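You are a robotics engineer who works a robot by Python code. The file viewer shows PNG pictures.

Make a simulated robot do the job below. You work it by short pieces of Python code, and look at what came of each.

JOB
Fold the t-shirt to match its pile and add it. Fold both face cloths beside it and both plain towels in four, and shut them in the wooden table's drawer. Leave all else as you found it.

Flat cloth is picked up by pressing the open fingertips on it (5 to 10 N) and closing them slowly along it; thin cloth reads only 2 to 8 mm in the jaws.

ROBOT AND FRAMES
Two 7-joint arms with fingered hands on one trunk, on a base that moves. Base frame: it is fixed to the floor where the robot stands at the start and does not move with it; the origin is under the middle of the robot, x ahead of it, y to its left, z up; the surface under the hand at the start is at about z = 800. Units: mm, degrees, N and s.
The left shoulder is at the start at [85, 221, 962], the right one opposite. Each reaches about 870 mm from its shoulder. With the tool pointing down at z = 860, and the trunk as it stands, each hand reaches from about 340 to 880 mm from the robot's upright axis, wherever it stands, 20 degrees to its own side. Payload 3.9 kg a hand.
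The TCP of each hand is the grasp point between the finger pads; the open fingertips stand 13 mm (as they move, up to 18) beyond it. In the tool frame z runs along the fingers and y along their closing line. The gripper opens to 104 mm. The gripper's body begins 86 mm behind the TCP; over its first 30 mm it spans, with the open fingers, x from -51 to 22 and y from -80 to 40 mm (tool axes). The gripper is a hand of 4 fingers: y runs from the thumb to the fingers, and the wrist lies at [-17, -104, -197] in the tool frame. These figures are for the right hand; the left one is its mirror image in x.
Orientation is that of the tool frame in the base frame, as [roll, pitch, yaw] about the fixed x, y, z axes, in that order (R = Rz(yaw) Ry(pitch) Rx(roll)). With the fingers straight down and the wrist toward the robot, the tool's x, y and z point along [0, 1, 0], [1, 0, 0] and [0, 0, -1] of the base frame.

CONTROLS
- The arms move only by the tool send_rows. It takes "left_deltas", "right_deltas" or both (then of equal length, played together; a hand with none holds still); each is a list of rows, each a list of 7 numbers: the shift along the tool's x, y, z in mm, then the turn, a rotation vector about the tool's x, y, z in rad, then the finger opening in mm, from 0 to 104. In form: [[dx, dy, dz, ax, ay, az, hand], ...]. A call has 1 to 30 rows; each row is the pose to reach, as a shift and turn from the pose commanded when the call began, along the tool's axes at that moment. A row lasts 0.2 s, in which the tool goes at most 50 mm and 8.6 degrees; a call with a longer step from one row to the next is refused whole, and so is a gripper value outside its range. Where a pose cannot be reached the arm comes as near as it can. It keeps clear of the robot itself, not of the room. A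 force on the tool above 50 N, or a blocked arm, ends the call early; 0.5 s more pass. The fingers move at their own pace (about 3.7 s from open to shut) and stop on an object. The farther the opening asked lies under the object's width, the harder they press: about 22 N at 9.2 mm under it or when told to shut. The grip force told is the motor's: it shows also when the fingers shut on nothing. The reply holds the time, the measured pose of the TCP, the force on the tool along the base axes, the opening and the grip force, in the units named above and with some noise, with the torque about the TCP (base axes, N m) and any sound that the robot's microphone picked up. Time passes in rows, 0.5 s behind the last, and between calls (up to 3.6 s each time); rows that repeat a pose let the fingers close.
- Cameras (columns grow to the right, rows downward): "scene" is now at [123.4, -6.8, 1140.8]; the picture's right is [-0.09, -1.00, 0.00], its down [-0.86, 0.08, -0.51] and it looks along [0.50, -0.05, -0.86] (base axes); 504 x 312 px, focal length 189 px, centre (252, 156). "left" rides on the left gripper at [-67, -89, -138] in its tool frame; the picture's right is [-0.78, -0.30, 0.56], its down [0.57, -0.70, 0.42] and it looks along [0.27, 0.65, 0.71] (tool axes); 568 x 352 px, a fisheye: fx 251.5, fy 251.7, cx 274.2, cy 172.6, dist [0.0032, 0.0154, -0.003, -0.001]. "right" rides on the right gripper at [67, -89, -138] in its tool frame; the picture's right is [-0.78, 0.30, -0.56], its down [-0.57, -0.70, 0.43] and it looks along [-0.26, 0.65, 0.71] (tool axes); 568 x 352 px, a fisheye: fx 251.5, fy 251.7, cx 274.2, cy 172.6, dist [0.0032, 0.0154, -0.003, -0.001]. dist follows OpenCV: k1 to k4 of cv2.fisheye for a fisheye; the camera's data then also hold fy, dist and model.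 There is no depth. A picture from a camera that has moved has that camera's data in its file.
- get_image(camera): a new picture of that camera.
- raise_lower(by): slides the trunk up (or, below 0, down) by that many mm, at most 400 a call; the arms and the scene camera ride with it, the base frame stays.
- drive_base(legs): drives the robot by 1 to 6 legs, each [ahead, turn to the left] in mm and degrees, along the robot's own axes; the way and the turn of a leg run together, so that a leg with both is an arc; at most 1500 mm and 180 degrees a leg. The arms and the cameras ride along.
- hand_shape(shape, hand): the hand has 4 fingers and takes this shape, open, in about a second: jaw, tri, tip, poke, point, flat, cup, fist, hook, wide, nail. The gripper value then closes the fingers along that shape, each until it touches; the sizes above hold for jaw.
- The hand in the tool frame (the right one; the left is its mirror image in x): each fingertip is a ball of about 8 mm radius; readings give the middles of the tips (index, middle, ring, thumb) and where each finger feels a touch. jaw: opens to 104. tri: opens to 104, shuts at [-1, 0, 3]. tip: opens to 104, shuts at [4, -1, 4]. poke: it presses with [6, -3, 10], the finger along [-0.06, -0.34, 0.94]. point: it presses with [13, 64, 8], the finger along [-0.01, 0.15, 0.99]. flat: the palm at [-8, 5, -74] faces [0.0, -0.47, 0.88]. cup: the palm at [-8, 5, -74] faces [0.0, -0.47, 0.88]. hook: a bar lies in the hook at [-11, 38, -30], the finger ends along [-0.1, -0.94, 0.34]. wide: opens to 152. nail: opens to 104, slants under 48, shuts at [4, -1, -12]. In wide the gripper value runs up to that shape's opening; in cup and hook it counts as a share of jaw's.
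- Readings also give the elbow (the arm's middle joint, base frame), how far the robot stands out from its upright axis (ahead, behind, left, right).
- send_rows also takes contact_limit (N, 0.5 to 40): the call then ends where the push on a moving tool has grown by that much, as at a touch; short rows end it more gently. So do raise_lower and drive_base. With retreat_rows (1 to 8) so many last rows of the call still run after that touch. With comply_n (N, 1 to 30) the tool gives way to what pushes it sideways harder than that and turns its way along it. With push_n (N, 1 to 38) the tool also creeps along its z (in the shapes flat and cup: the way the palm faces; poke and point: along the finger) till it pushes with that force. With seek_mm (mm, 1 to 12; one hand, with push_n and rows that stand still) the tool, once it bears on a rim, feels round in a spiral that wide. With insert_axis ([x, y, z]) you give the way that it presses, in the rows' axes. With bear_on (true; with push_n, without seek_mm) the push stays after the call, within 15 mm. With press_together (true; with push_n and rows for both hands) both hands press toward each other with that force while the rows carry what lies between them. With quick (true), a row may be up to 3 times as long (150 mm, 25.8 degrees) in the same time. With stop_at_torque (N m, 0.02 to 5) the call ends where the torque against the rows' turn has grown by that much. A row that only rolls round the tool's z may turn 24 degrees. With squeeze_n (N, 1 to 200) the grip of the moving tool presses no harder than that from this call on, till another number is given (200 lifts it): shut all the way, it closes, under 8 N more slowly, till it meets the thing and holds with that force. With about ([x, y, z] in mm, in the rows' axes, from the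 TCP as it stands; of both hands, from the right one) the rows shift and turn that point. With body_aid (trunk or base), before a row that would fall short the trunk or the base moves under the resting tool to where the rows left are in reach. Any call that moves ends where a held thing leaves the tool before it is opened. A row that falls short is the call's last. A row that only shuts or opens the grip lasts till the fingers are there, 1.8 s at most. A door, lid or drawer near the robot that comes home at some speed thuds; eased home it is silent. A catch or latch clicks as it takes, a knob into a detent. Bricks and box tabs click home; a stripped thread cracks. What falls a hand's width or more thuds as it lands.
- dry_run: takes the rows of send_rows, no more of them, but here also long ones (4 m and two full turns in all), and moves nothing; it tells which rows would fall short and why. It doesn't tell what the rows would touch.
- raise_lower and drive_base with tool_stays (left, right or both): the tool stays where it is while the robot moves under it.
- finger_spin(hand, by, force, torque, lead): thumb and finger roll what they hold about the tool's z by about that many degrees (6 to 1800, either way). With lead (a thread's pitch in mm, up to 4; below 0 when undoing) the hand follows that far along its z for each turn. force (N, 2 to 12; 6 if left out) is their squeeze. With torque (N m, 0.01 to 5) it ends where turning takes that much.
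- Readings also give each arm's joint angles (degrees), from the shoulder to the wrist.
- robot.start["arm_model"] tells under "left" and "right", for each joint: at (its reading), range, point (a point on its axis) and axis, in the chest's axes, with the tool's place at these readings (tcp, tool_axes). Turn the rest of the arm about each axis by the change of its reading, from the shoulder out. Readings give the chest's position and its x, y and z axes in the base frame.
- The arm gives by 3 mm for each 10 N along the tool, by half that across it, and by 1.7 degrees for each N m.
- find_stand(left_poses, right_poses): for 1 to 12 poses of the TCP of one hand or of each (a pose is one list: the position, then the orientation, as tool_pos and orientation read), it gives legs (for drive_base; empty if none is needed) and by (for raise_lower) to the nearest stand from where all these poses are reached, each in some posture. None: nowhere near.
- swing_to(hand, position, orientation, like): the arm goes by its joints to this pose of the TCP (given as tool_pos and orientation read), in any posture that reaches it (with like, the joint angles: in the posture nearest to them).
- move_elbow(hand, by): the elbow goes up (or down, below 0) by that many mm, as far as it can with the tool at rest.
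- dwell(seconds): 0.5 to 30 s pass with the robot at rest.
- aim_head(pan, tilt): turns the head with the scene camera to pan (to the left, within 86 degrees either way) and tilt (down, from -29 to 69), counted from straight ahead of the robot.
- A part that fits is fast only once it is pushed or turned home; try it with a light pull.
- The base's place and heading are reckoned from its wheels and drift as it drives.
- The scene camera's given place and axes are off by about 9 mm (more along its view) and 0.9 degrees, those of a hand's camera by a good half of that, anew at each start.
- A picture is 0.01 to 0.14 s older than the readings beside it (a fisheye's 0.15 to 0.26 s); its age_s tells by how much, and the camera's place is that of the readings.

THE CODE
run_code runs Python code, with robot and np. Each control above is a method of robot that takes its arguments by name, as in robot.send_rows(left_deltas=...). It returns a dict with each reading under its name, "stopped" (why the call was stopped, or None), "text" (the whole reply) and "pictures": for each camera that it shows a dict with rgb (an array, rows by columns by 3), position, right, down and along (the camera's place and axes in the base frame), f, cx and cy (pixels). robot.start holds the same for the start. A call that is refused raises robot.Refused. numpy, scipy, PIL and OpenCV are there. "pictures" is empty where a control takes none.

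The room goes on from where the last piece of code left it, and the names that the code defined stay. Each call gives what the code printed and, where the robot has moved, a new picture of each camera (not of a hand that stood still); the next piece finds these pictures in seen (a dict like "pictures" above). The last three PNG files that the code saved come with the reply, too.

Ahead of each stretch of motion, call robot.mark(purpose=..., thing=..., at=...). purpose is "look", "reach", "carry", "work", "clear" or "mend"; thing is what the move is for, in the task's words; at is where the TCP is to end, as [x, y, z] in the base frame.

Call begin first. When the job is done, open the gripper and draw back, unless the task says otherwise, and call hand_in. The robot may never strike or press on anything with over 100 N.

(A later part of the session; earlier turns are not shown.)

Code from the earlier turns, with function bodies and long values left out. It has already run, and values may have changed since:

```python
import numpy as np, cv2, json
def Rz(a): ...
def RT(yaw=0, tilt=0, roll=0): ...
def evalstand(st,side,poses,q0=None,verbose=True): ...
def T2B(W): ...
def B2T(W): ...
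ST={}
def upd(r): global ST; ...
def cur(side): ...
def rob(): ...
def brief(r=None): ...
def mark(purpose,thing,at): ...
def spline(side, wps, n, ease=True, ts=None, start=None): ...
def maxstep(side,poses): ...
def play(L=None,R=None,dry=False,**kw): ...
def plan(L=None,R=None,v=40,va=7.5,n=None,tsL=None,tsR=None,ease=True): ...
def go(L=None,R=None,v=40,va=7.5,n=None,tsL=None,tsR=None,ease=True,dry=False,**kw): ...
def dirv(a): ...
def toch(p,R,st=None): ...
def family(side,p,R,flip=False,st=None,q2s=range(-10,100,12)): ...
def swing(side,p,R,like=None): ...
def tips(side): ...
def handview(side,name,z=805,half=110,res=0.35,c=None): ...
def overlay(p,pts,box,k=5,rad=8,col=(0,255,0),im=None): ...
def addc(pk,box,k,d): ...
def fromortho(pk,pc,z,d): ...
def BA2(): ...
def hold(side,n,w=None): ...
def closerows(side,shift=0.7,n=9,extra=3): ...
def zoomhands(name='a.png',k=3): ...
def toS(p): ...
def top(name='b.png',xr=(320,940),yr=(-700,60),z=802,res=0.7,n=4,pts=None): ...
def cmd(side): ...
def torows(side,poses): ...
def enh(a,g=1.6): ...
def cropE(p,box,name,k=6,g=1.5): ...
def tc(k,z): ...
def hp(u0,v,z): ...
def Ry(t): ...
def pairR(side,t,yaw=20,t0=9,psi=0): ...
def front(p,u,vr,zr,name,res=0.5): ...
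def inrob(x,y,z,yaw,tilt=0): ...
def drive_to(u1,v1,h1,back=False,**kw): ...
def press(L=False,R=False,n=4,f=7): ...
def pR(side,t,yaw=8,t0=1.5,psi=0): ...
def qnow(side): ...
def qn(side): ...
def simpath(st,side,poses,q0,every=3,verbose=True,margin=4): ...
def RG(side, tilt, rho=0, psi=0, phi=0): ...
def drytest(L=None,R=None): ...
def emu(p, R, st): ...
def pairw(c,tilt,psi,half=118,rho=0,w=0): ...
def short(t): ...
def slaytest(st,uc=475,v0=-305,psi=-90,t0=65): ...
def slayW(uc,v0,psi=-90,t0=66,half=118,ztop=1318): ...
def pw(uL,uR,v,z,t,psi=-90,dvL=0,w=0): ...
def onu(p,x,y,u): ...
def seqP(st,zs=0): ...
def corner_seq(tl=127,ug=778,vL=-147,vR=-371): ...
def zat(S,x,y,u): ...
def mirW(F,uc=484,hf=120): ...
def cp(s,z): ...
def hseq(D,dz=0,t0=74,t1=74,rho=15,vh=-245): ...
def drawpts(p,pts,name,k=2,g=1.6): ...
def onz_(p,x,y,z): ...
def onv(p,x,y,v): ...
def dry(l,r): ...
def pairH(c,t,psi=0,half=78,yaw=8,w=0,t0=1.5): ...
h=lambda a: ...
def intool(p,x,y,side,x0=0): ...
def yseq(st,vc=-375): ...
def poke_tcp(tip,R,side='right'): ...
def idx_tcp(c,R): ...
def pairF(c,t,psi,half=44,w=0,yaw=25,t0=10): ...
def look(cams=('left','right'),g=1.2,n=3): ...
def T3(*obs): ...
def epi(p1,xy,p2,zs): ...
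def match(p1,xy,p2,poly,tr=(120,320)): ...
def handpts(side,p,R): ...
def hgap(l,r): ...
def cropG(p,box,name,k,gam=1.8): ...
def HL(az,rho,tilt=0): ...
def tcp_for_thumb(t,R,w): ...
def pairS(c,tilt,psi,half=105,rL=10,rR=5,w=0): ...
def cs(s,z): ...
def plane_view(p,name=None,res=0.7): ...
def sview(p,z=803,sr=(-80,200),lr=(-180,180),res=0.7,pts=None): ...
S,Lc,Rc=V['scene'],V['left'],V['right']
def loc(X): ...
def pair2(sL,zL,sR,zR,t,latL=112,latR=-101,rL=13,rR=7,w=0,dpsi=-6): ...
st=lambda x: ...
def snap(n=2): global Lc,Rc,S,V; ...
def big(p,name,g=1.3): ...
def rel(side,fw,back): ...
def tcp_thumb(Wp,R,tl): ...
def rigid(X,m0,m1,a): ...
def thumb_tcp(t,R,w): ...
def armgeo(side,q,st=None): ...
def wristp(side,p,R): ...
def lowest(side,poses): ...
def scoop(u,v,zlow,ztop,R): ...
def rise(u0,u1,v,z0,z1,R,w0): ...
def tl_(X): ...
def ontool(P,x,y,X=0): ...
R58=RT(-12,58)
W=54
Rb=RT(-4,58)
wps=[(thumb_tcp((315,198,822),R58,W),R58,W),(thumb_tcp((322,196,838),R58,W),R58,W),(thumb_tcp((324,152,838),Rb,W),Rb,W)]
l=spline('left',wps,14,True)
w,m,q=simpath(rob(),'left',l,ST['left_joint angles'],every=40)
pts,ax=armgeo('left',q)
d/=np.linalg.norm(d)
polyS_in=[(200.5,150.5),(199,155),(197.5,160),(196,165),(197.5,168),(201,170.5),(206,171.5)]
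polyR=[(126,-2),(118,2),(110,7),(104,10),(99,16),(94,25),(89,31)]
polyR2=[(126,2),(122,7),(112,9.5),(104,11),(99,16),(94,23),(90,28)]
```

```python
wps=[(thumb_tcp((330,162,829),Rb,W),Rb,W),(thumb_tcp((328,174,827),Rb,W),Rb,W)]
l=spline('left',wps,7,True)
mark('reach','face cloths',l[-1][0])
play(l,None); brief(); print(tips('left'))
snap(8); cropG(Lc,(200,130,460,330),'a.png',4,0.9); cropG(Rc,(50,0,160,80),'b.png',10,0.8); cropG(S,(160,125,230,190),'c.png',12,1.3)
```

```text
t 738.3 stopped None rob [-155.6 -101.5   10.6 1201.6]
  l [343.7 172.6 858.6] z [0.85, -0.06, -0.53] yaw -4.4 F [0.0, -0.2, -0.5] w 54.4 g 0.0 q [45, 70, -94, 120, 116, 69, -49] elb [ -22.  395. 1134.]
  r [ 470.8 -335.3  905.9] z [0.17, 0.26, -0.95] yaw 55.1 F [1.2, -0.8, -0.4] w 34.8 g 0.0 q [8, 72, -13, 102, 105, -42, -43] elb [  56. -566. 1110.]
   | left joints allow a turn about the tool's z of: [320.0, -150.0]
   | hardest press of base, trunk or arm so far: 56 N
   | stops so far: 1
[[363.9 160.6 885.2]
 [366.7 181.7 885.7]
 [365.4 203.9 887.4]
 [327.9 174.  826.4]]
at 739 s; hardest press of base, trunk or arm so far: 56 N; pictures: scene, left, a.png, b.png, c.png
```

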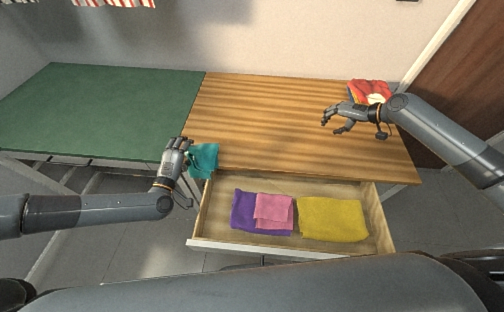

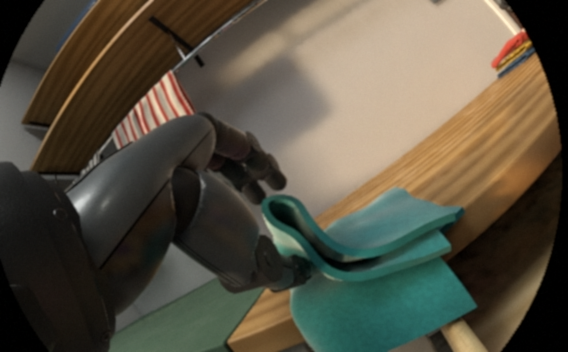

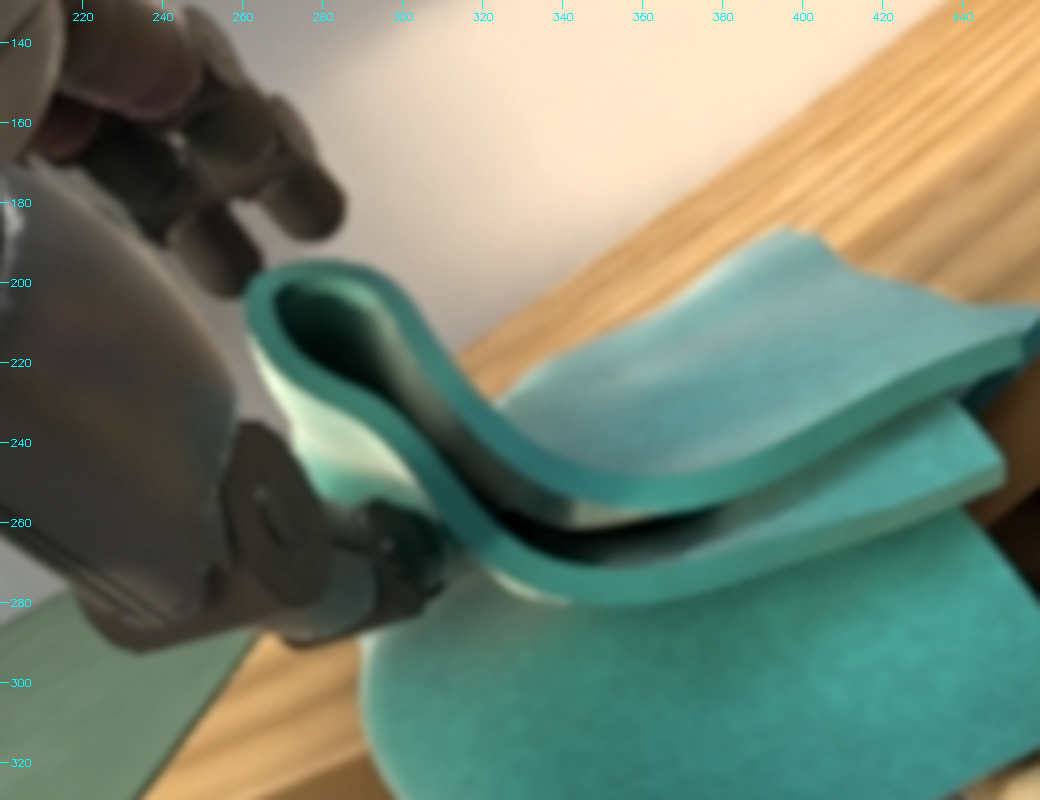

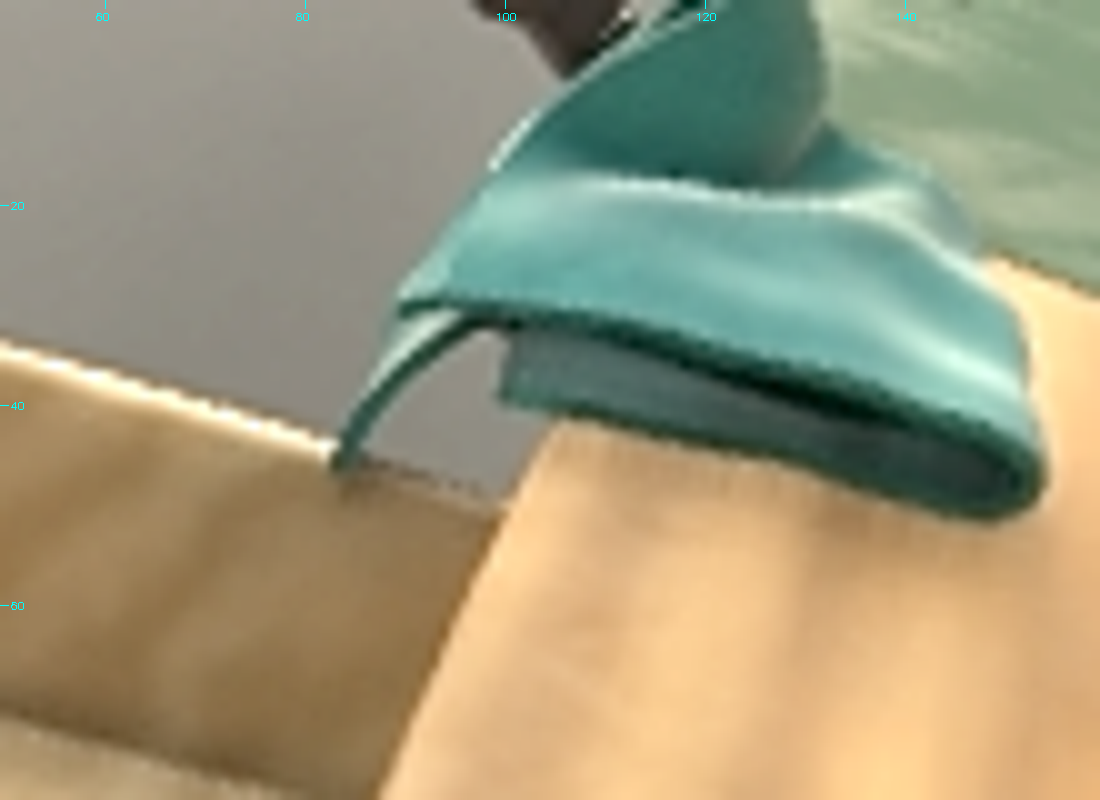

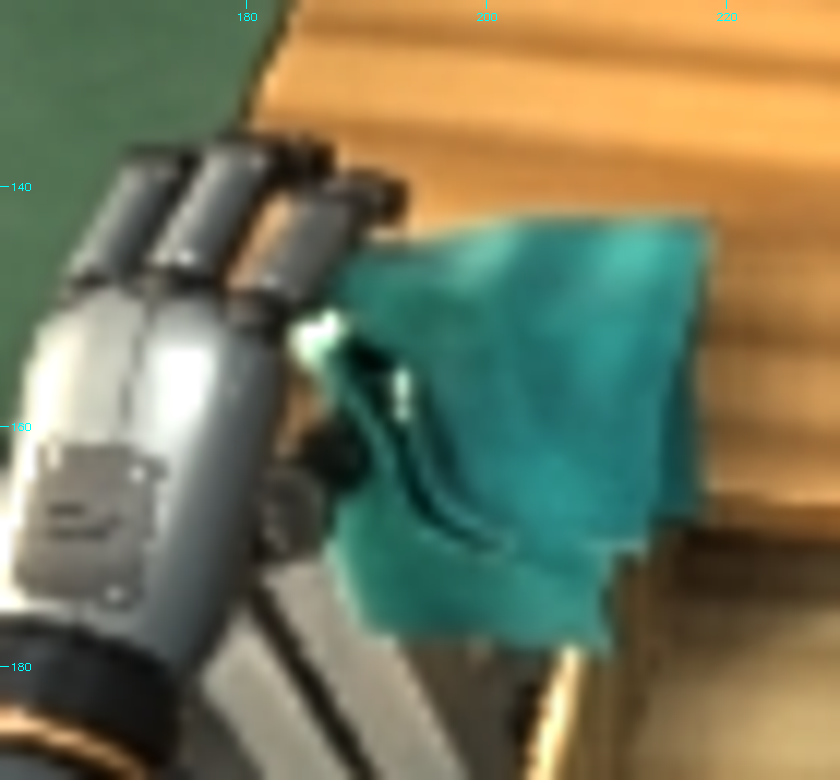

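```python
snap(12)
cropG(S,(176,140,218,182),'c.png',20,1.0)
polyS_in=[(186,152),(188.5,156),(191,161),(193,165),(196,168.5),(200,170.5),(206,171.5)]
polyR=[(122,-3),(114,2.5),(107,7),(102,12),(98,18),(93,25),(89,31)]
E=[]
for xy in [(264,205),(272,222),(292,231),(306,248),(318,266),(340,277),(380,271),(445,248)]:
    a=match(Lc,xy,S,polyS_in,(110,220)); b=match(Lc,xy,Rc,polyR,(110,220)); print('inner',xy,a,b)
polyS_out=[(187,151),(191,153),(193.5,157),(195,162),(197,166),(201,169),(210,170.5)]
for xy in [(280,197),(298,205),(312,227),(330,244),(360,251),(410,237)]:
    a=match(Lc,xy,S,polyS_out,(110,220)); b=match(Lc,xy,Rc,polyR,(110,220)); print('outer',xy,a,b)
for xy in [(131.5,3),(131,10),(128,16),(122,17),(112,15)]:
    print(xy,onv(Rc,*xy,165).round(),onv(Rc,*xy,180).round())
```

```text
inner (264, 205) (array([328., 169., 871.]), np.float64(0.1)) (array([325., 168., 871.]), np.float64(2.1))
inner (272, 222) (array([333., 172., 860.]), np.float64(0.1)) (array([321., 168., 860.]), np.float64(0.2))
inner (292, 231) (array([320., 161., 849.]), np.float64(0.1)) (array([313., 159., 849.]), np.float64(0.1))
inner (306, 248) (array([318., 159., 836.]), np.float64(0.1)) (array([305., 155., 838.]), np.float64(0.2))
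inner (318, 266) (array([318., 159., 823.]), np.float64(0.1)) (array([300., 154., 827.]), np.float64(0.1))
inner (340, 277) (array([308., 150., 813.]), np.float64(0.1)) (array([298., 147., 816.]), np.float64(0.1))
inner (380, 271) (array([296., 129., 809.]), np.float64(0.1)) (array([296., 129., 808.]), np.float64(0.2))
inner (445, 248) (array([290.,  96., 801.]), np.float64(2.5)) (array([293.,  96., 799.]), np.float64(1.6))
outer (280, 197) (array([329., 157., 870.]), np.float64(0.0)) (array([326., 157., 870.]), np.float64(0.2))
outer (298, 205) (array([327., 150., 859.]), np.float64(0.0)) (array([319., 149., 859.]), np.float64(0.1))
outer (312, 227) (array([331., 151., 843.]), np.float64(0.1)) (array([308., 147., 845.]), np.float64(0.2))
outer (330, 244) (array([320., 146., 830.]), np.float64(0.1)) (array([302., 143., 833.]), np.float64(0.2))
outer (360, 251) (array([302., 132., 822.]), np.float64(0.1)) (array([300., 132., 822.]), np.float64(0.1))
outer (410, 237) (array([296., 107., 815.]), np.float64(0.1)) (array([298., 107., 814.]), np.float64(0.2))
(131.5, 3) [350. 165. 863.] [350. 180. 859.]
(131, 10) [356. 165. 849.] [356. 180. 845.]
(128, 16) [356. 165. 834.] [356. 180. 830.]
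(122, 17) [345. 165. 828.] [344. 180. 823.]
(112, 15) [322. 165. 824.] [322. 180. 819.]
at 739 s; hardest press of base, trunk or arm so far: 56 N; pictures: c.png
```

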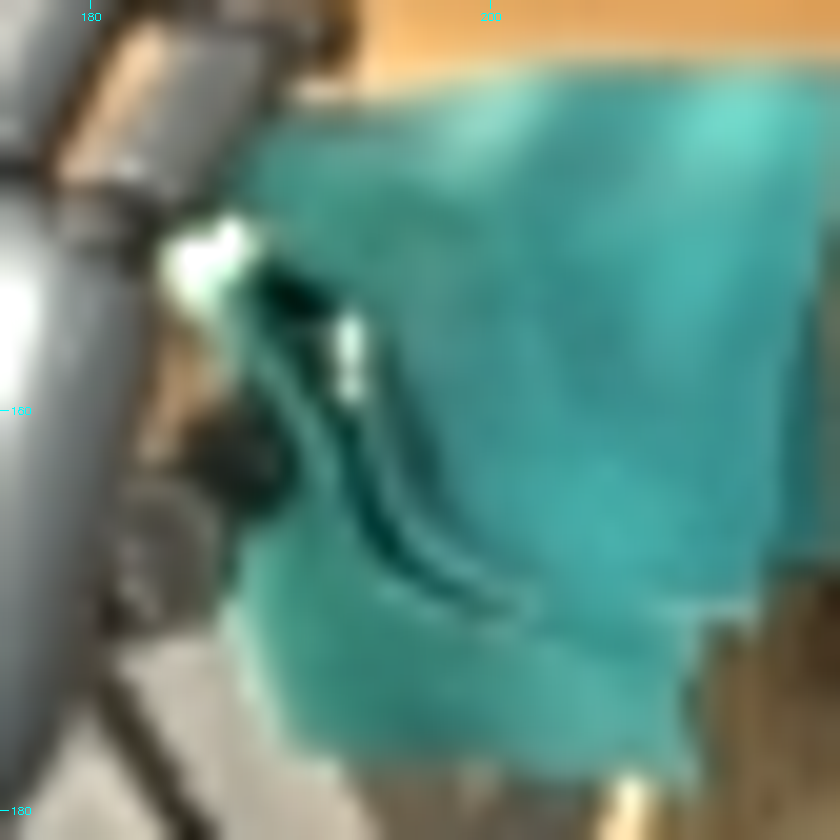

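```python
y=np.array([0.57,-0.58,0.57]); y/=np.linalg.norm(y); z=np.array([0.80,0.24,-0.52]); z-=y*(y@z); z/=np.linalg.norm(z); Rp=np.c_[np.cross(y,z),y,z]
W2=46
l=spline('left',[(thumb_tcp((316,169,827),Rp,W2),Rp,W2)],9,True)
# keep the thumb on its straight line
t0=tips('left')[3]; t1=np.array([316,169,827.])
k=np.array([0.45*t+0.55*(0.5-0.5*np.cos(np.pi*t)) for t in np.arange(1,10)/9])
l=[(thumb_tcp(t0+(t1-t0)*k[i],R,w),R,w) for i,(p,R,w) in enumerate(l)]
print(maxstep('left',l),dry(l,None),lowest('left',l))
w,m,q=simpath(rob(),'left',l,ST['left_joint angles'],every=40)
print('cam',(l[-1][0]+l[-1][1]@[-67,-89,-138]).round(),[(p+R@[-67,-89,-138]).round()[2] for p,R,_ in l])
mark('reach','face cloths',l[-1][0])
play(l,None); brief(); print(tips('left'))
snap(8); cropG(Lc,(200,130,460,330),'a.png',4,0.9); cropG(Rc,(50,0,160,80),'b.png',10,0.8); cropG(S,(160,125,230,190),'c.png',12,1.3)
```

```text
(np.float64(4.187383663062031), np.float64(5.728611767981822)) every row is in reach 770
l 8 [332. 150. 847.] err 0.0 0.0 q [  54.   69. -100.  126.  129.   64.  -94.] elb [   3.  393. 1153.] wr [117. 173. 903.]
cam [159. 115. 829.] [np.float64(854.0), np.float64(851.0), np.float64(848.0), np.float64(844.0), np.float64(840.0), np.float64(836.0), np.float64(833.0), np.float64(831.0), np.float64(829.0)]
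t 740.9 stopped None rob [-155.6 -101.5   10.6 1201.9]
  l [332.5 149.6 847.1] z [0.81, 0.25, -0.53] yaw -45.7 F [0.1, 0.2, -0.1] w 45.1 g 0.1 q [54, 69, -100, 126, 128, 64, -93] elb [   1.  390. 1154.]
  r [ 470.9 -335.4  905.9] z [0.17, 0.26, -0.95] yaw 55.1 F [1.3, -1.0, -0.5] w 34.8 g 0.0 q [8, 72, -13, 102, 105, -42, -43] elb [  56. -566. 1110.]
   | left joints allow a turn about the tool's z of: [80.0, -220.0]
   | hardest press of base, trunk or arm so far: 56 N
   | stops so far: 1
[[352.2 125.1 857.3]
 [355.7 141.4 870.7]
 [355.5 156.1 884.6]
 [316.6 169.  827.4]]
at 741 s; hardest press of base, trunk or arm so far: 56 N; pictures: scene, left, a.png, b.png, c.png
```

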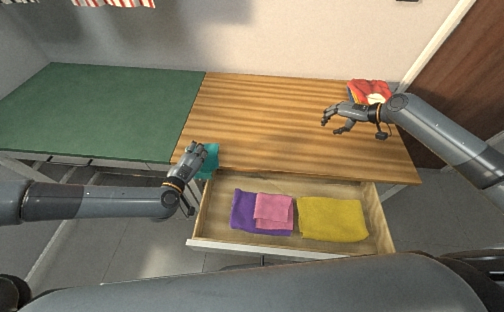

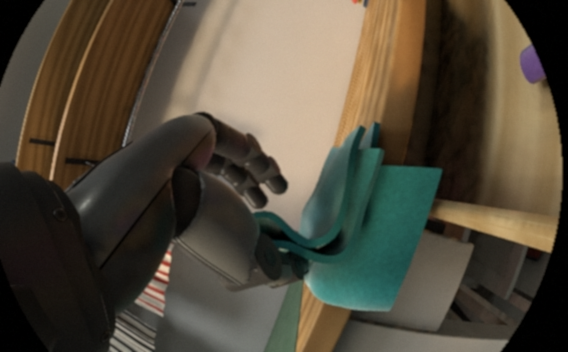

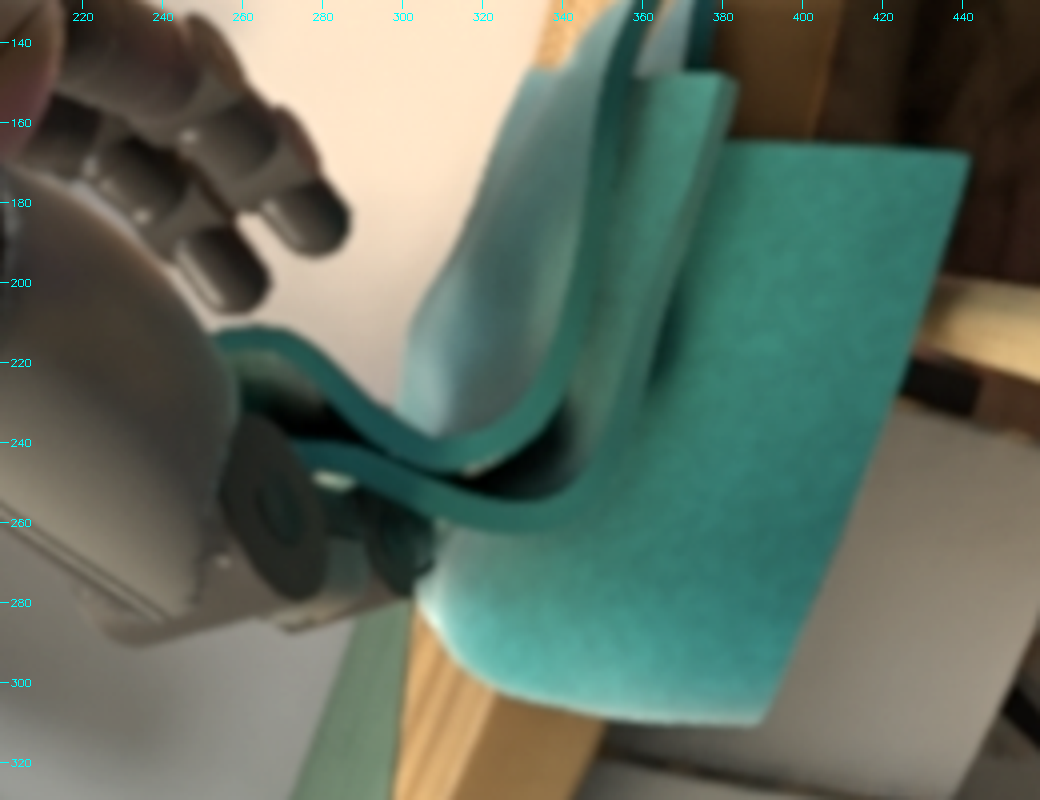

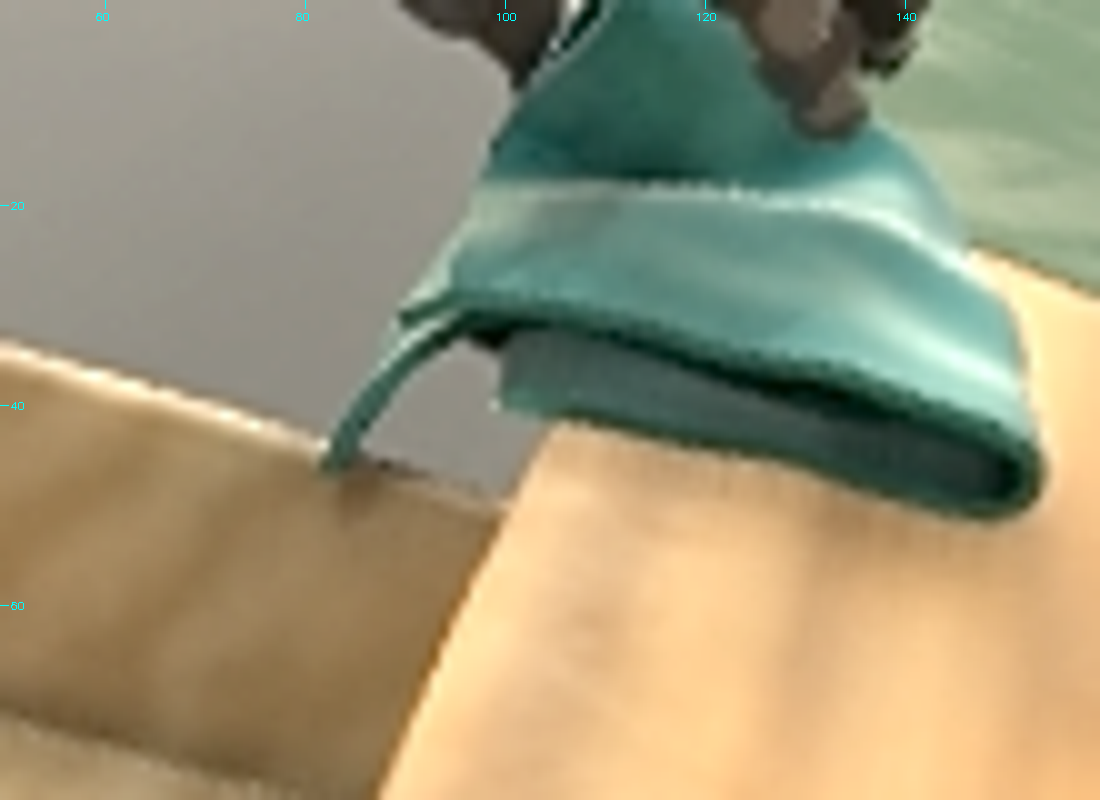

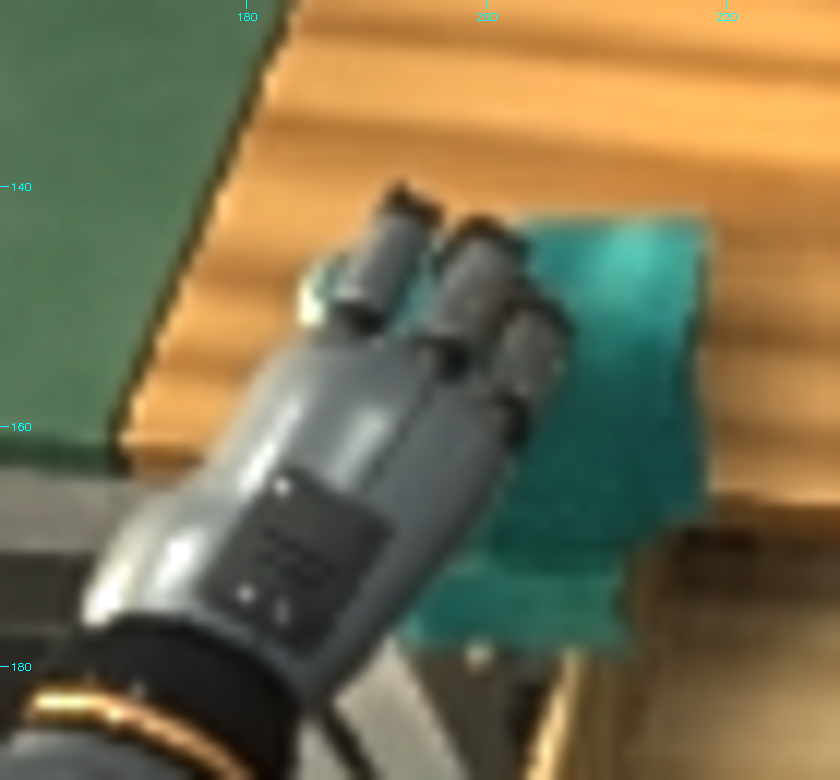

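```python
t0=tips('left')[3]; t1=t0+Rp[:,2]*7+[0,0,7]
ws=np.r_[np.linspace(W2,0,10)[1:],0,0,0]
l=[(thumb_tcp(t0+(t1-t0)*min(1,(i+1)/5),Rp,w),Rp,w) for i,w in enumerate(ws)]
mark('reach','face cloths',l[-1][0])
play(l,None); brief(); print(tips('left'))
snap(8); cropG(Lc,(200,130,460,330),'a.png',4,0.9); cropG(Rc,(50,0,160,80),'b.png',10,0.8); cropG(S,(160,125,230,190),'c.png',12,1.3)
```

```text
t 744.0 stopped None rob [-155.6 -101.5   10.6 1201.9]
  l [324.2 165.2 837.3] z [0.8, 0.26, -0.54] yaw -45.3 F [0.0, 0.2, -0.2] w 0.0 g 21.9 q [52, 71, -101, 125, 126, 64, -92] elb [  -7.  394. 1154.]
  r [ 470.9 -335.4  905.9] z [0.17, 0.26, -0.95] yaw 55.1 F [1.5, -1.0, -0.2] w 34.8 g 0.0 q [8, 72, -13, 102, 105, -42, -43] elb [  56. -566. 1110.]
   | left_mean force: [0.05, 0.23, -0.34]
   | right_mean force: [1.37, -0.89, -0.35]
   | left joints allow a turn about the tool's z of: [80.0, -220.0]
   | hardest press of base, trunk or arm so far: 56 N
   | stops so far: 1
[[330.5 157.4 834. ]
 [333.9 172.  844. ]
 [329.2 187.  856.2]
 [320.2 173.8 829.3]]
at 744 s; hardest press of base, trunk or arm so far: 56 N; pictures: scene, left, a.png, b.png, c.png
```

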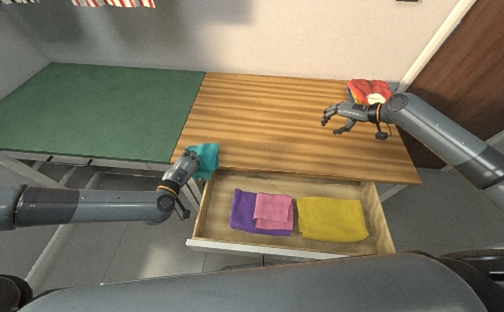

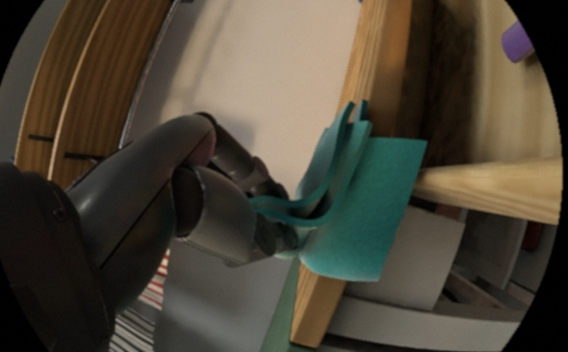

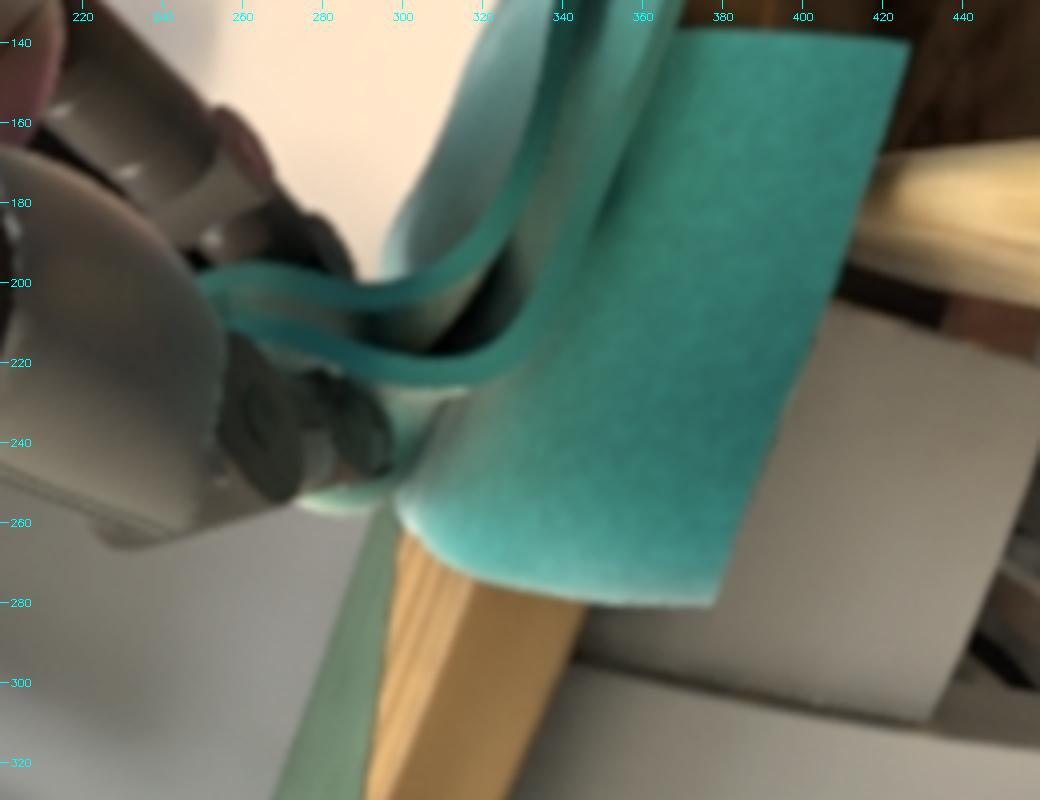

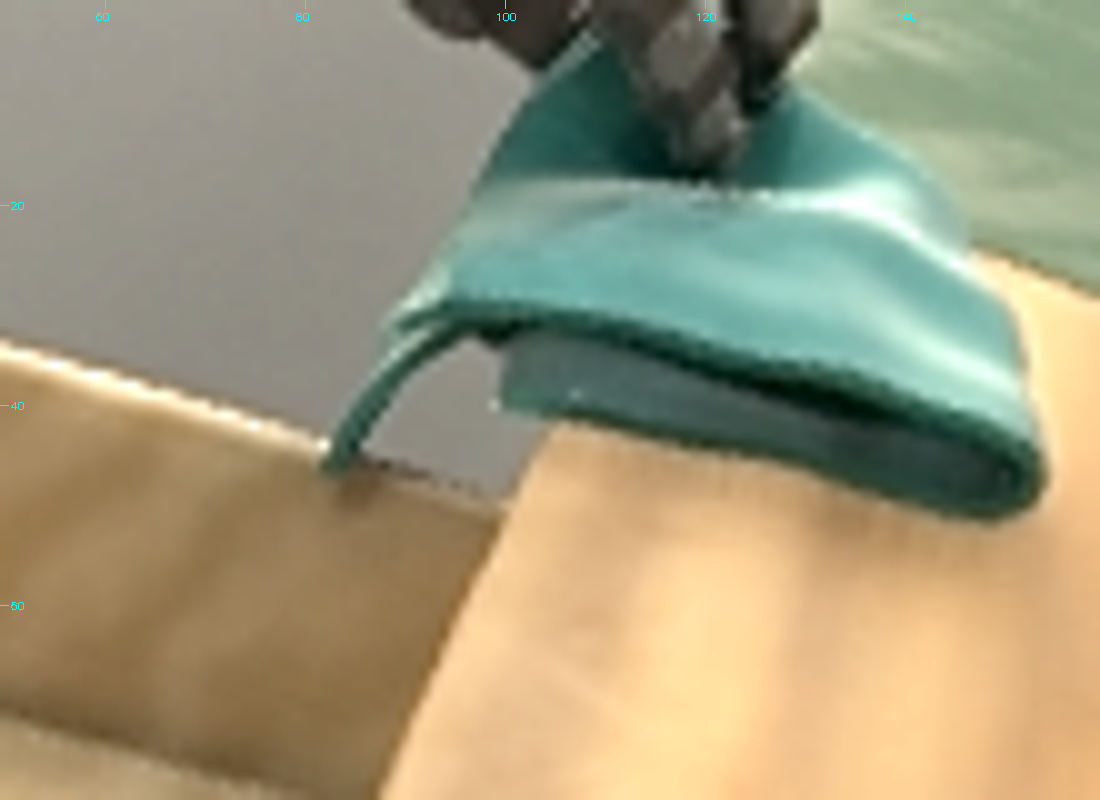

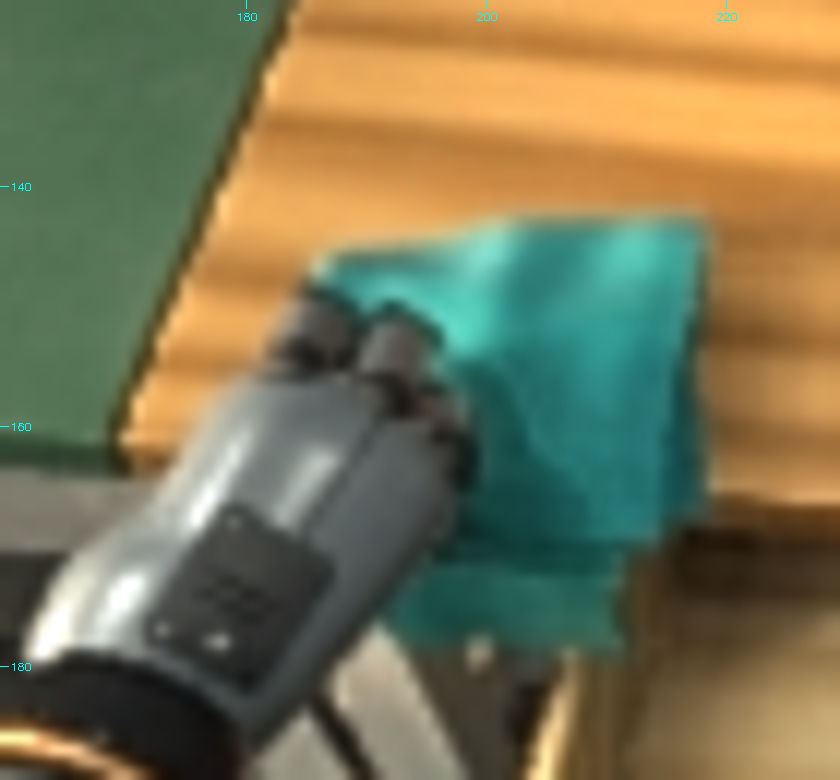

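```python
l,_=plan([((330,166,880),RT(-14,46),0),((372,150,985),RT(-4,28),0),((392,130,1078),RT(0,18),0)],None,v=22,va=6)
print(len(l),dry(l,None)); print(simpath(rob(),'left',l,ST['left_joint angles'],every=5))
mark('work','face cloths',l[-1][0])
play(l,None); brief()
snap(6); big(Lc,'a.png',1.2); big(Rc,'b.png',1.2); cropG(S,(120,50,240,170),'c.png',8,1.2)
```

```text
28 left hand would fall short: row 18, 19, 20, 21, 22, 23, 24, 25, 26, 27, 28 (row 18: joint 5 at its end (1 is at the shoulder); short by 8.0 mm and 1.0
l 4 [325. 166. 841.] err 0.0 0.0 q [  52.   73. -100.  126.  126.   60.  -81.] elb [ -14.  401. 1161.] wr [113. 200. 902.]
l 9 [327. 166. 858.] err 0.0 0.0 q [ 52.  77. -97. 128. 125.  54. -64.] elb [ -29.  408. 1178.] wr [119. 219. 922.]
l 14 [336. 164. 898.] err 0.0 0.0 q [ 59.  83. -94. 132. 140.  46. -57.] elb [ -38.  413. 1215.] wr [136. 222. 977.]
l 19 [373. 149. 989.] err 23.3 9.1 q [ 121.   70. -143.  130.  160.   45.  -36.] elb [  28.  341. 1369.] wr [ 183.  223. 1078.]
l 24 [ 388.  136. 1053.] err 44.7 17.9 q [ 128.   70. -143.  123.  160.   26.  -28.] elb [  15.  333. 1392.] wr [ 234.  240. 1136.]
l 27 [ 392.  130. 1078.] err 52.4 20.5 q [ 133.   67. -143.  117.  160.   14.  -20.] elb [  21.  314. 1410.] wr [ 272.  243. 1178.]
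(np.float64(154.657099740001), np.float64(28.44366076119823), array([ 132.7,   66.5, -143. ,  116.5,  160. ,   14. ,  -20.3]))
t 748.6 stopped None rob [-155.6 -101.5   10.6 1200.9]
  l [358.  157.1 945.9] z [0.55, -0.07, -0.83] yaw -7.0 F [0.0, 0.0, -0.7] w 0.0 g 21.9 q [114, 67, -139, 132, 164, 54, -42] elb [  47.  337. 1350.]
  r [ 471.2 -335.6  905.5] z [0.17, 0.26, -0.95] yaw 55.1 F [1.3, -1.0, -0.1] w 34.8 g 0.0 q [8, 72, -13, 102, 105, -42, -42] elb [  56. -566. 1110.]
   | left hand out of reach, approached as far as the arm can: row 18 (row 18: joint 5 at its end (1 is at the shoulder); short by 8.0 mm and 1.0 degrees)
   | left joints allow a turn about the tool's z of: [60.0, 0.0]
   | hardest press of base, trunk or arm so far: 56 N
   | stops so far: 1
at 751 s; hardest press of base, trunk or arm so far: 56 N; pictures: scene, left, a.png, b.png, c.png
```

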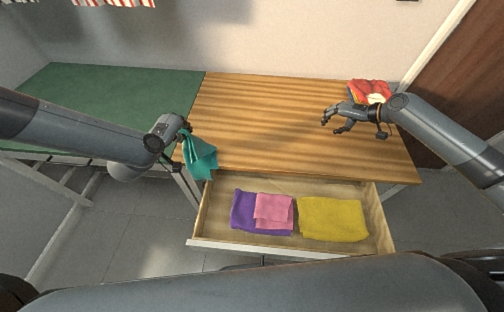

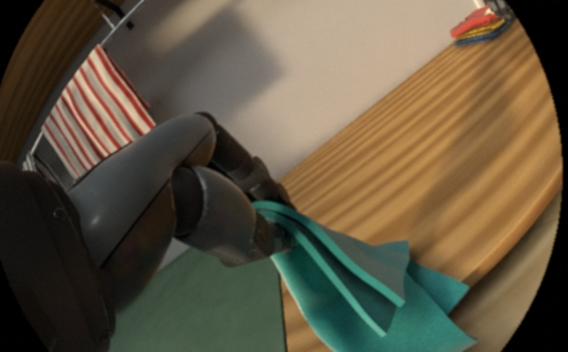

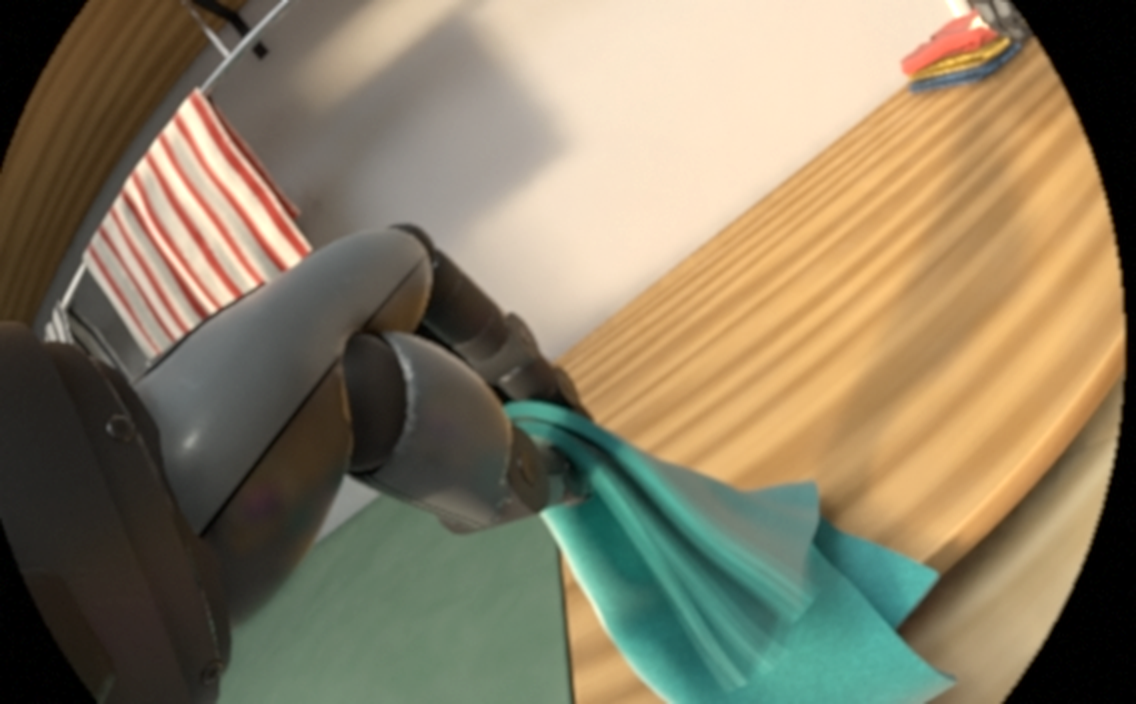

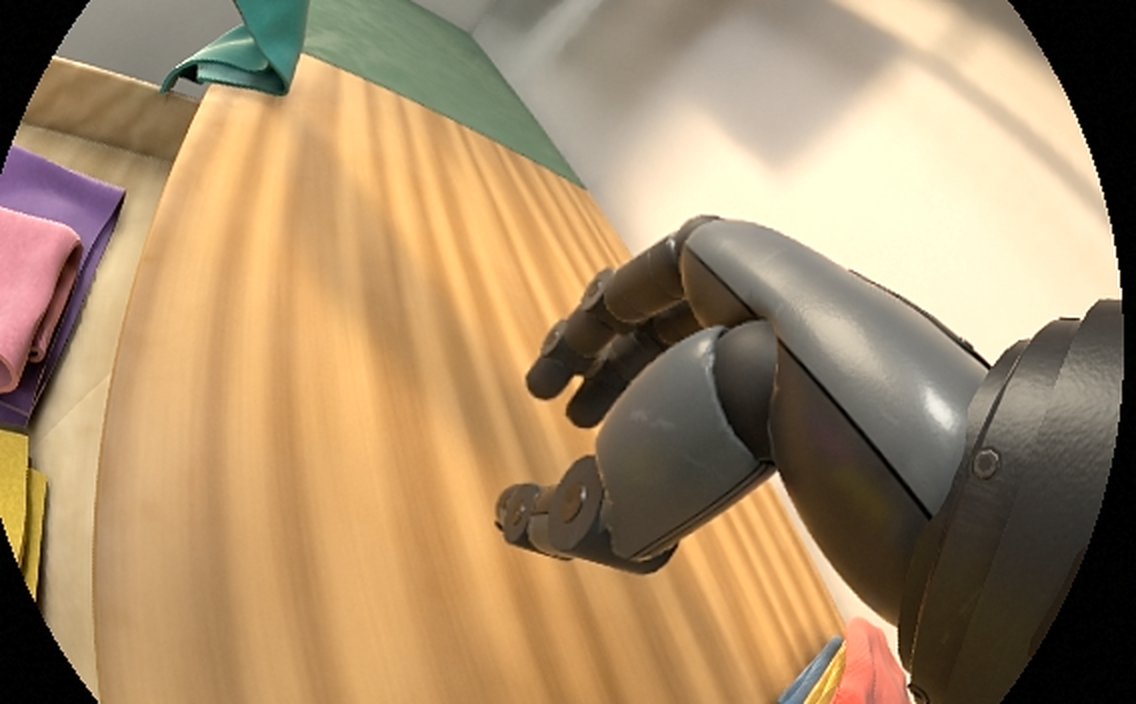

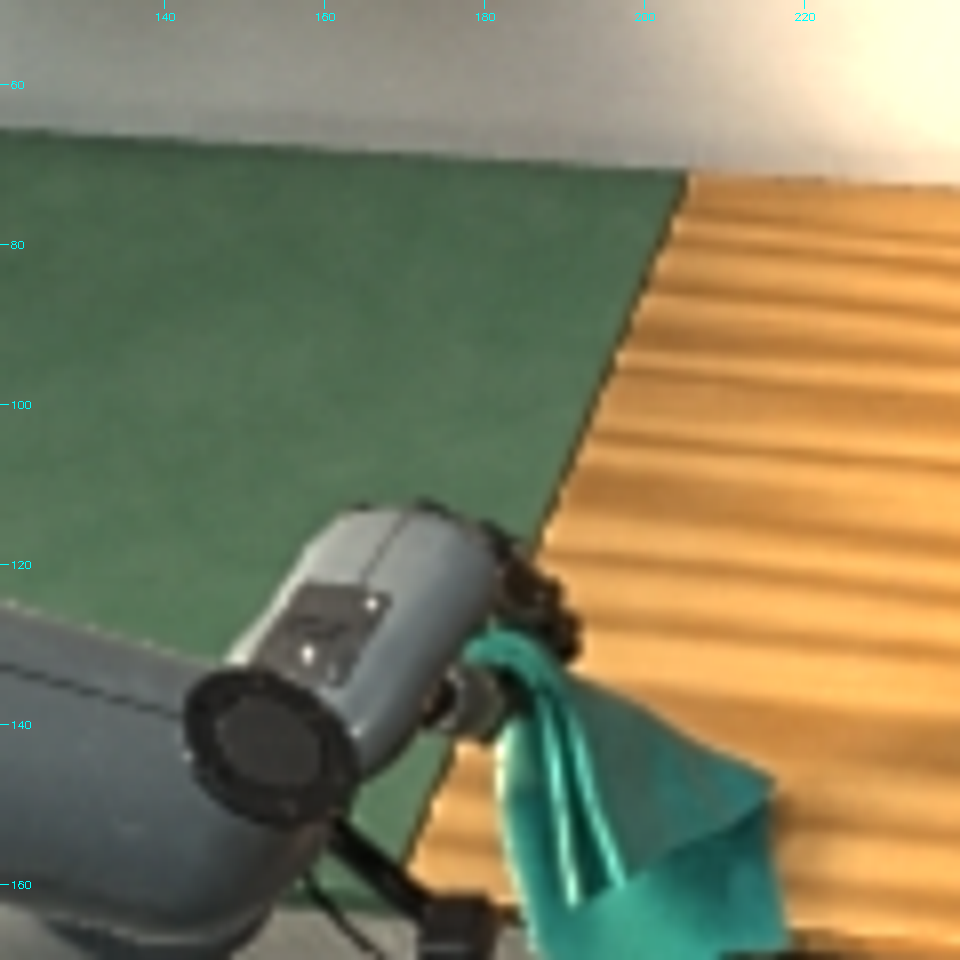

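```python
for yaw,t,P in [(-45,25,(385,140,1075)),(-70,15,(385,130,1075)),(-90,14,(380,110,1075)),(-90,25,(380,110,1075))]:
    l,_=plan([((365,152,975),RT(yaw*0.45,28),0),(P,RT(yaw,t),0)],None,v=22,va=6)
    print(yaw,t,len(l),dry(l,None)); print(simpath(rob(),'left',l,ST['left_joint angles'],every=4))
```

```text
-45 25 9 every row is in reach
l 3 [366. 151. 982.] err 0.0 0.0 q [ 125.   74. -143.  129.  155.   27.  -40.] elb [   8.  348. 1376.] wr [ 203.  237. 1107.]
l 7 [ 382.  141. 1062.] err 0.0 0.0 q [ 111.   88. -113.  121.  145.  -11.  -42.] elb [ -39.  387. 1335.] wr [ 262.  274. 1195.]
l 8 [ 385.  140. 1075.] err 0.0 0.0 q [ 108.   88. -109.  118.  148.  -16.  -45.] elb [ -38.  388. 1332.] wr [ 271.  277. 1209.]
(np.float64(6.438959068505079), np.float64(11.45161960795366), array([ 108.4,   88.4, -108.6,  118.1,  147.5,  -16.4,  -45.1]))
-70 15 15 every row is in reach
l 3 [361. 155. 959.] err 0.0 0.0 q [ 119.   73. -143.  130.  150.   36.  -37.] elb [  20.  351. 1360.] wr [ 189.  237. 1075.]
l 7 [369. 148. 994.] err 0.1 0.0 q [ 116.   82. -138.  125.   91.   12.    4.] elb [ -16.  376. 1343.] wr [ 246.  276. 1129.]
l 11 [ 379.  137. 1046.] err 0.0 0.0 q [ 119.   74. -143.  105.   20.   35.   69.] elb [  12.  356. 1360.] wr [ 315.  284. 1201.]
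l 14 [ 385.  130. 1075.] err 0.0 0.0 q [ 122.   69. -143.   96.   15.   47.   74.] elb [  32.  336. 1372.] wr [ 349.  278. 1238.]
(np.float64(3.7276511680958246), np.float64(32.980001046452266), array([ 121.7,   68.7, -143. ,   95.7,   14.7,   47.1,   74.3]))
-90 14 19 every row is in reach
l 3 [360. 156. 954.] err 0.0 0.0 q [ 117.   72. -143.  130.  148.   38.  -37.] elb [  24.  351. 1356.] wr [ 185.  237. 1066.]
l 7 [365. 152. 975.] err 0.1 0.0 q [ 113.   81. -140.  125.   95.   19.   -2.] elb [  -9.  377. 1336.] wr [ 235.  284. 1099.]
l 11 [ 371.  139. 1011.] err 0.0 0.0 q [ 114.   74. -143.  106.   30.   35.   54.] elb [  17.  362. 1343.] wr [ 305.  296. 1155.]
l 15 [ 377.  120. 1053.] err 0.0 0.0 q [ 118.   64. -143.   91.   17.   56.   64.] elb [  57.  325. 1362.] wr [ 368.  276. 1212.]
l 18 [ 380.  110. 1075.] err 0.0 0.0 q [ 119.   58. -143.   84.   15.   66.   65.] elb [  75.  302. 1369.] wr [ 397.  259. 1240.]
(np.float64(2.816851595465516), np.float64(23.527095818273494), array([ 119. ,   57.9, -142.8,   83.9,   15.1,   65.6,   65.2]))
-90 25 19 every row is in reach
l 3 [360. 156. 954.] err 0.0 0.0 q [ 117.   72. -143.  130.  149.   39.  -37.] elb [  25.  351. 1356.] wr [ 185.  236. 1066.]
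l 7 [365. 152. 974.] err 0.1 0.0 q [ 112.   81. -139.  125.   98.   18.   -4.] elb [ -11.  379. 1334.] wr [ 233.  283. 1098.]
l 11 [ 371.  140. 1010.] err 0.0 0.0 q [ 112.   75. -143.  107.   37.   39.   47.] elb [  17.  365. 1337.] wr [ 301.  308. 1139.]
l 15 [ 377.  121. 1052.] err 0.0 0.0 q [ 114.   64. -143.   91.   26.   60.   56.] elb [  58.  332. 1348.] wr [ 366.  300. 1185.]
l 18 [ 380.  110. 1075.] err 0.0 0.0 q [ 114.   59. -142.   83.   24.   70.   58.] elb [  78.  313. 1351.] wr [ 397.  288. 1209.]
(np.float64(2.9498997279392434), np.float64(23.217889760129353), array([ 114.3,   59. , -142.3,   83.2,   24.1,   70.4,   57.8]))
at 756 s; hardest press of base, trunk or arm so far: 56 N; pictures: scene
```

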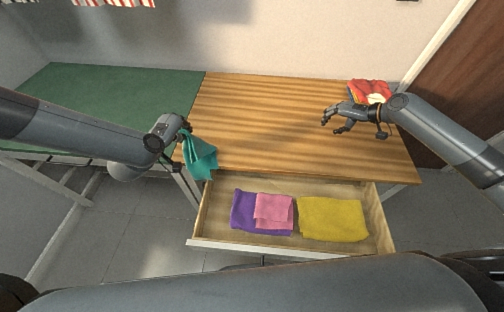

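```python
l,_=plan([((365,152,975),RT(-20,28),0),((385,140,1072),RT(-45,22),0)],None,v=22,va=6,n=13)
d=dry(l,None); print(len(l),d)
if d.startswith('every'):
    mark('work','face cloths',l[-1][0])
    play(l,None); brief()
    snap(6); big(Lc,'a.png',1.2); big(Rc,'b.png',1.2); cropG(S,(100,40,240,180),'c.png',7,1.2)
```

```text
13 every row is in reach
t 759.1 stopped None rob [-155.6 -101.5   10.6 1201.4]
  l [ 385.8  140.2 1072.3] z [0.26, -0.27, -0.93] yaw -44.7 F [-0.2, 0.1, -0.7] w 0.0 g 22.2 q [109, 88, -110, 118, 140, -18, -37] elb [ -34.  384. 1335.]
  r [ 470.9 -335.6  905.7] z [0.17, 0.26, -0.95] yaw 55.1 F [1.5, -1.0, -0.3] w 34.8 g 0.0 q [8, 72, -13, 102, 105, -42, -43] elb [  56. -566. 1110.]
   | left joints allow a turn about the tool's z of: [180.0, -20.0]
   | hardest press of base, trunk or arm so far: 56 N
   | stops so far: 1
at 761 s; hardest press of base, trunk or arm so far: 56 N; pictures: scene, left, a.png, b.png, c.png
```

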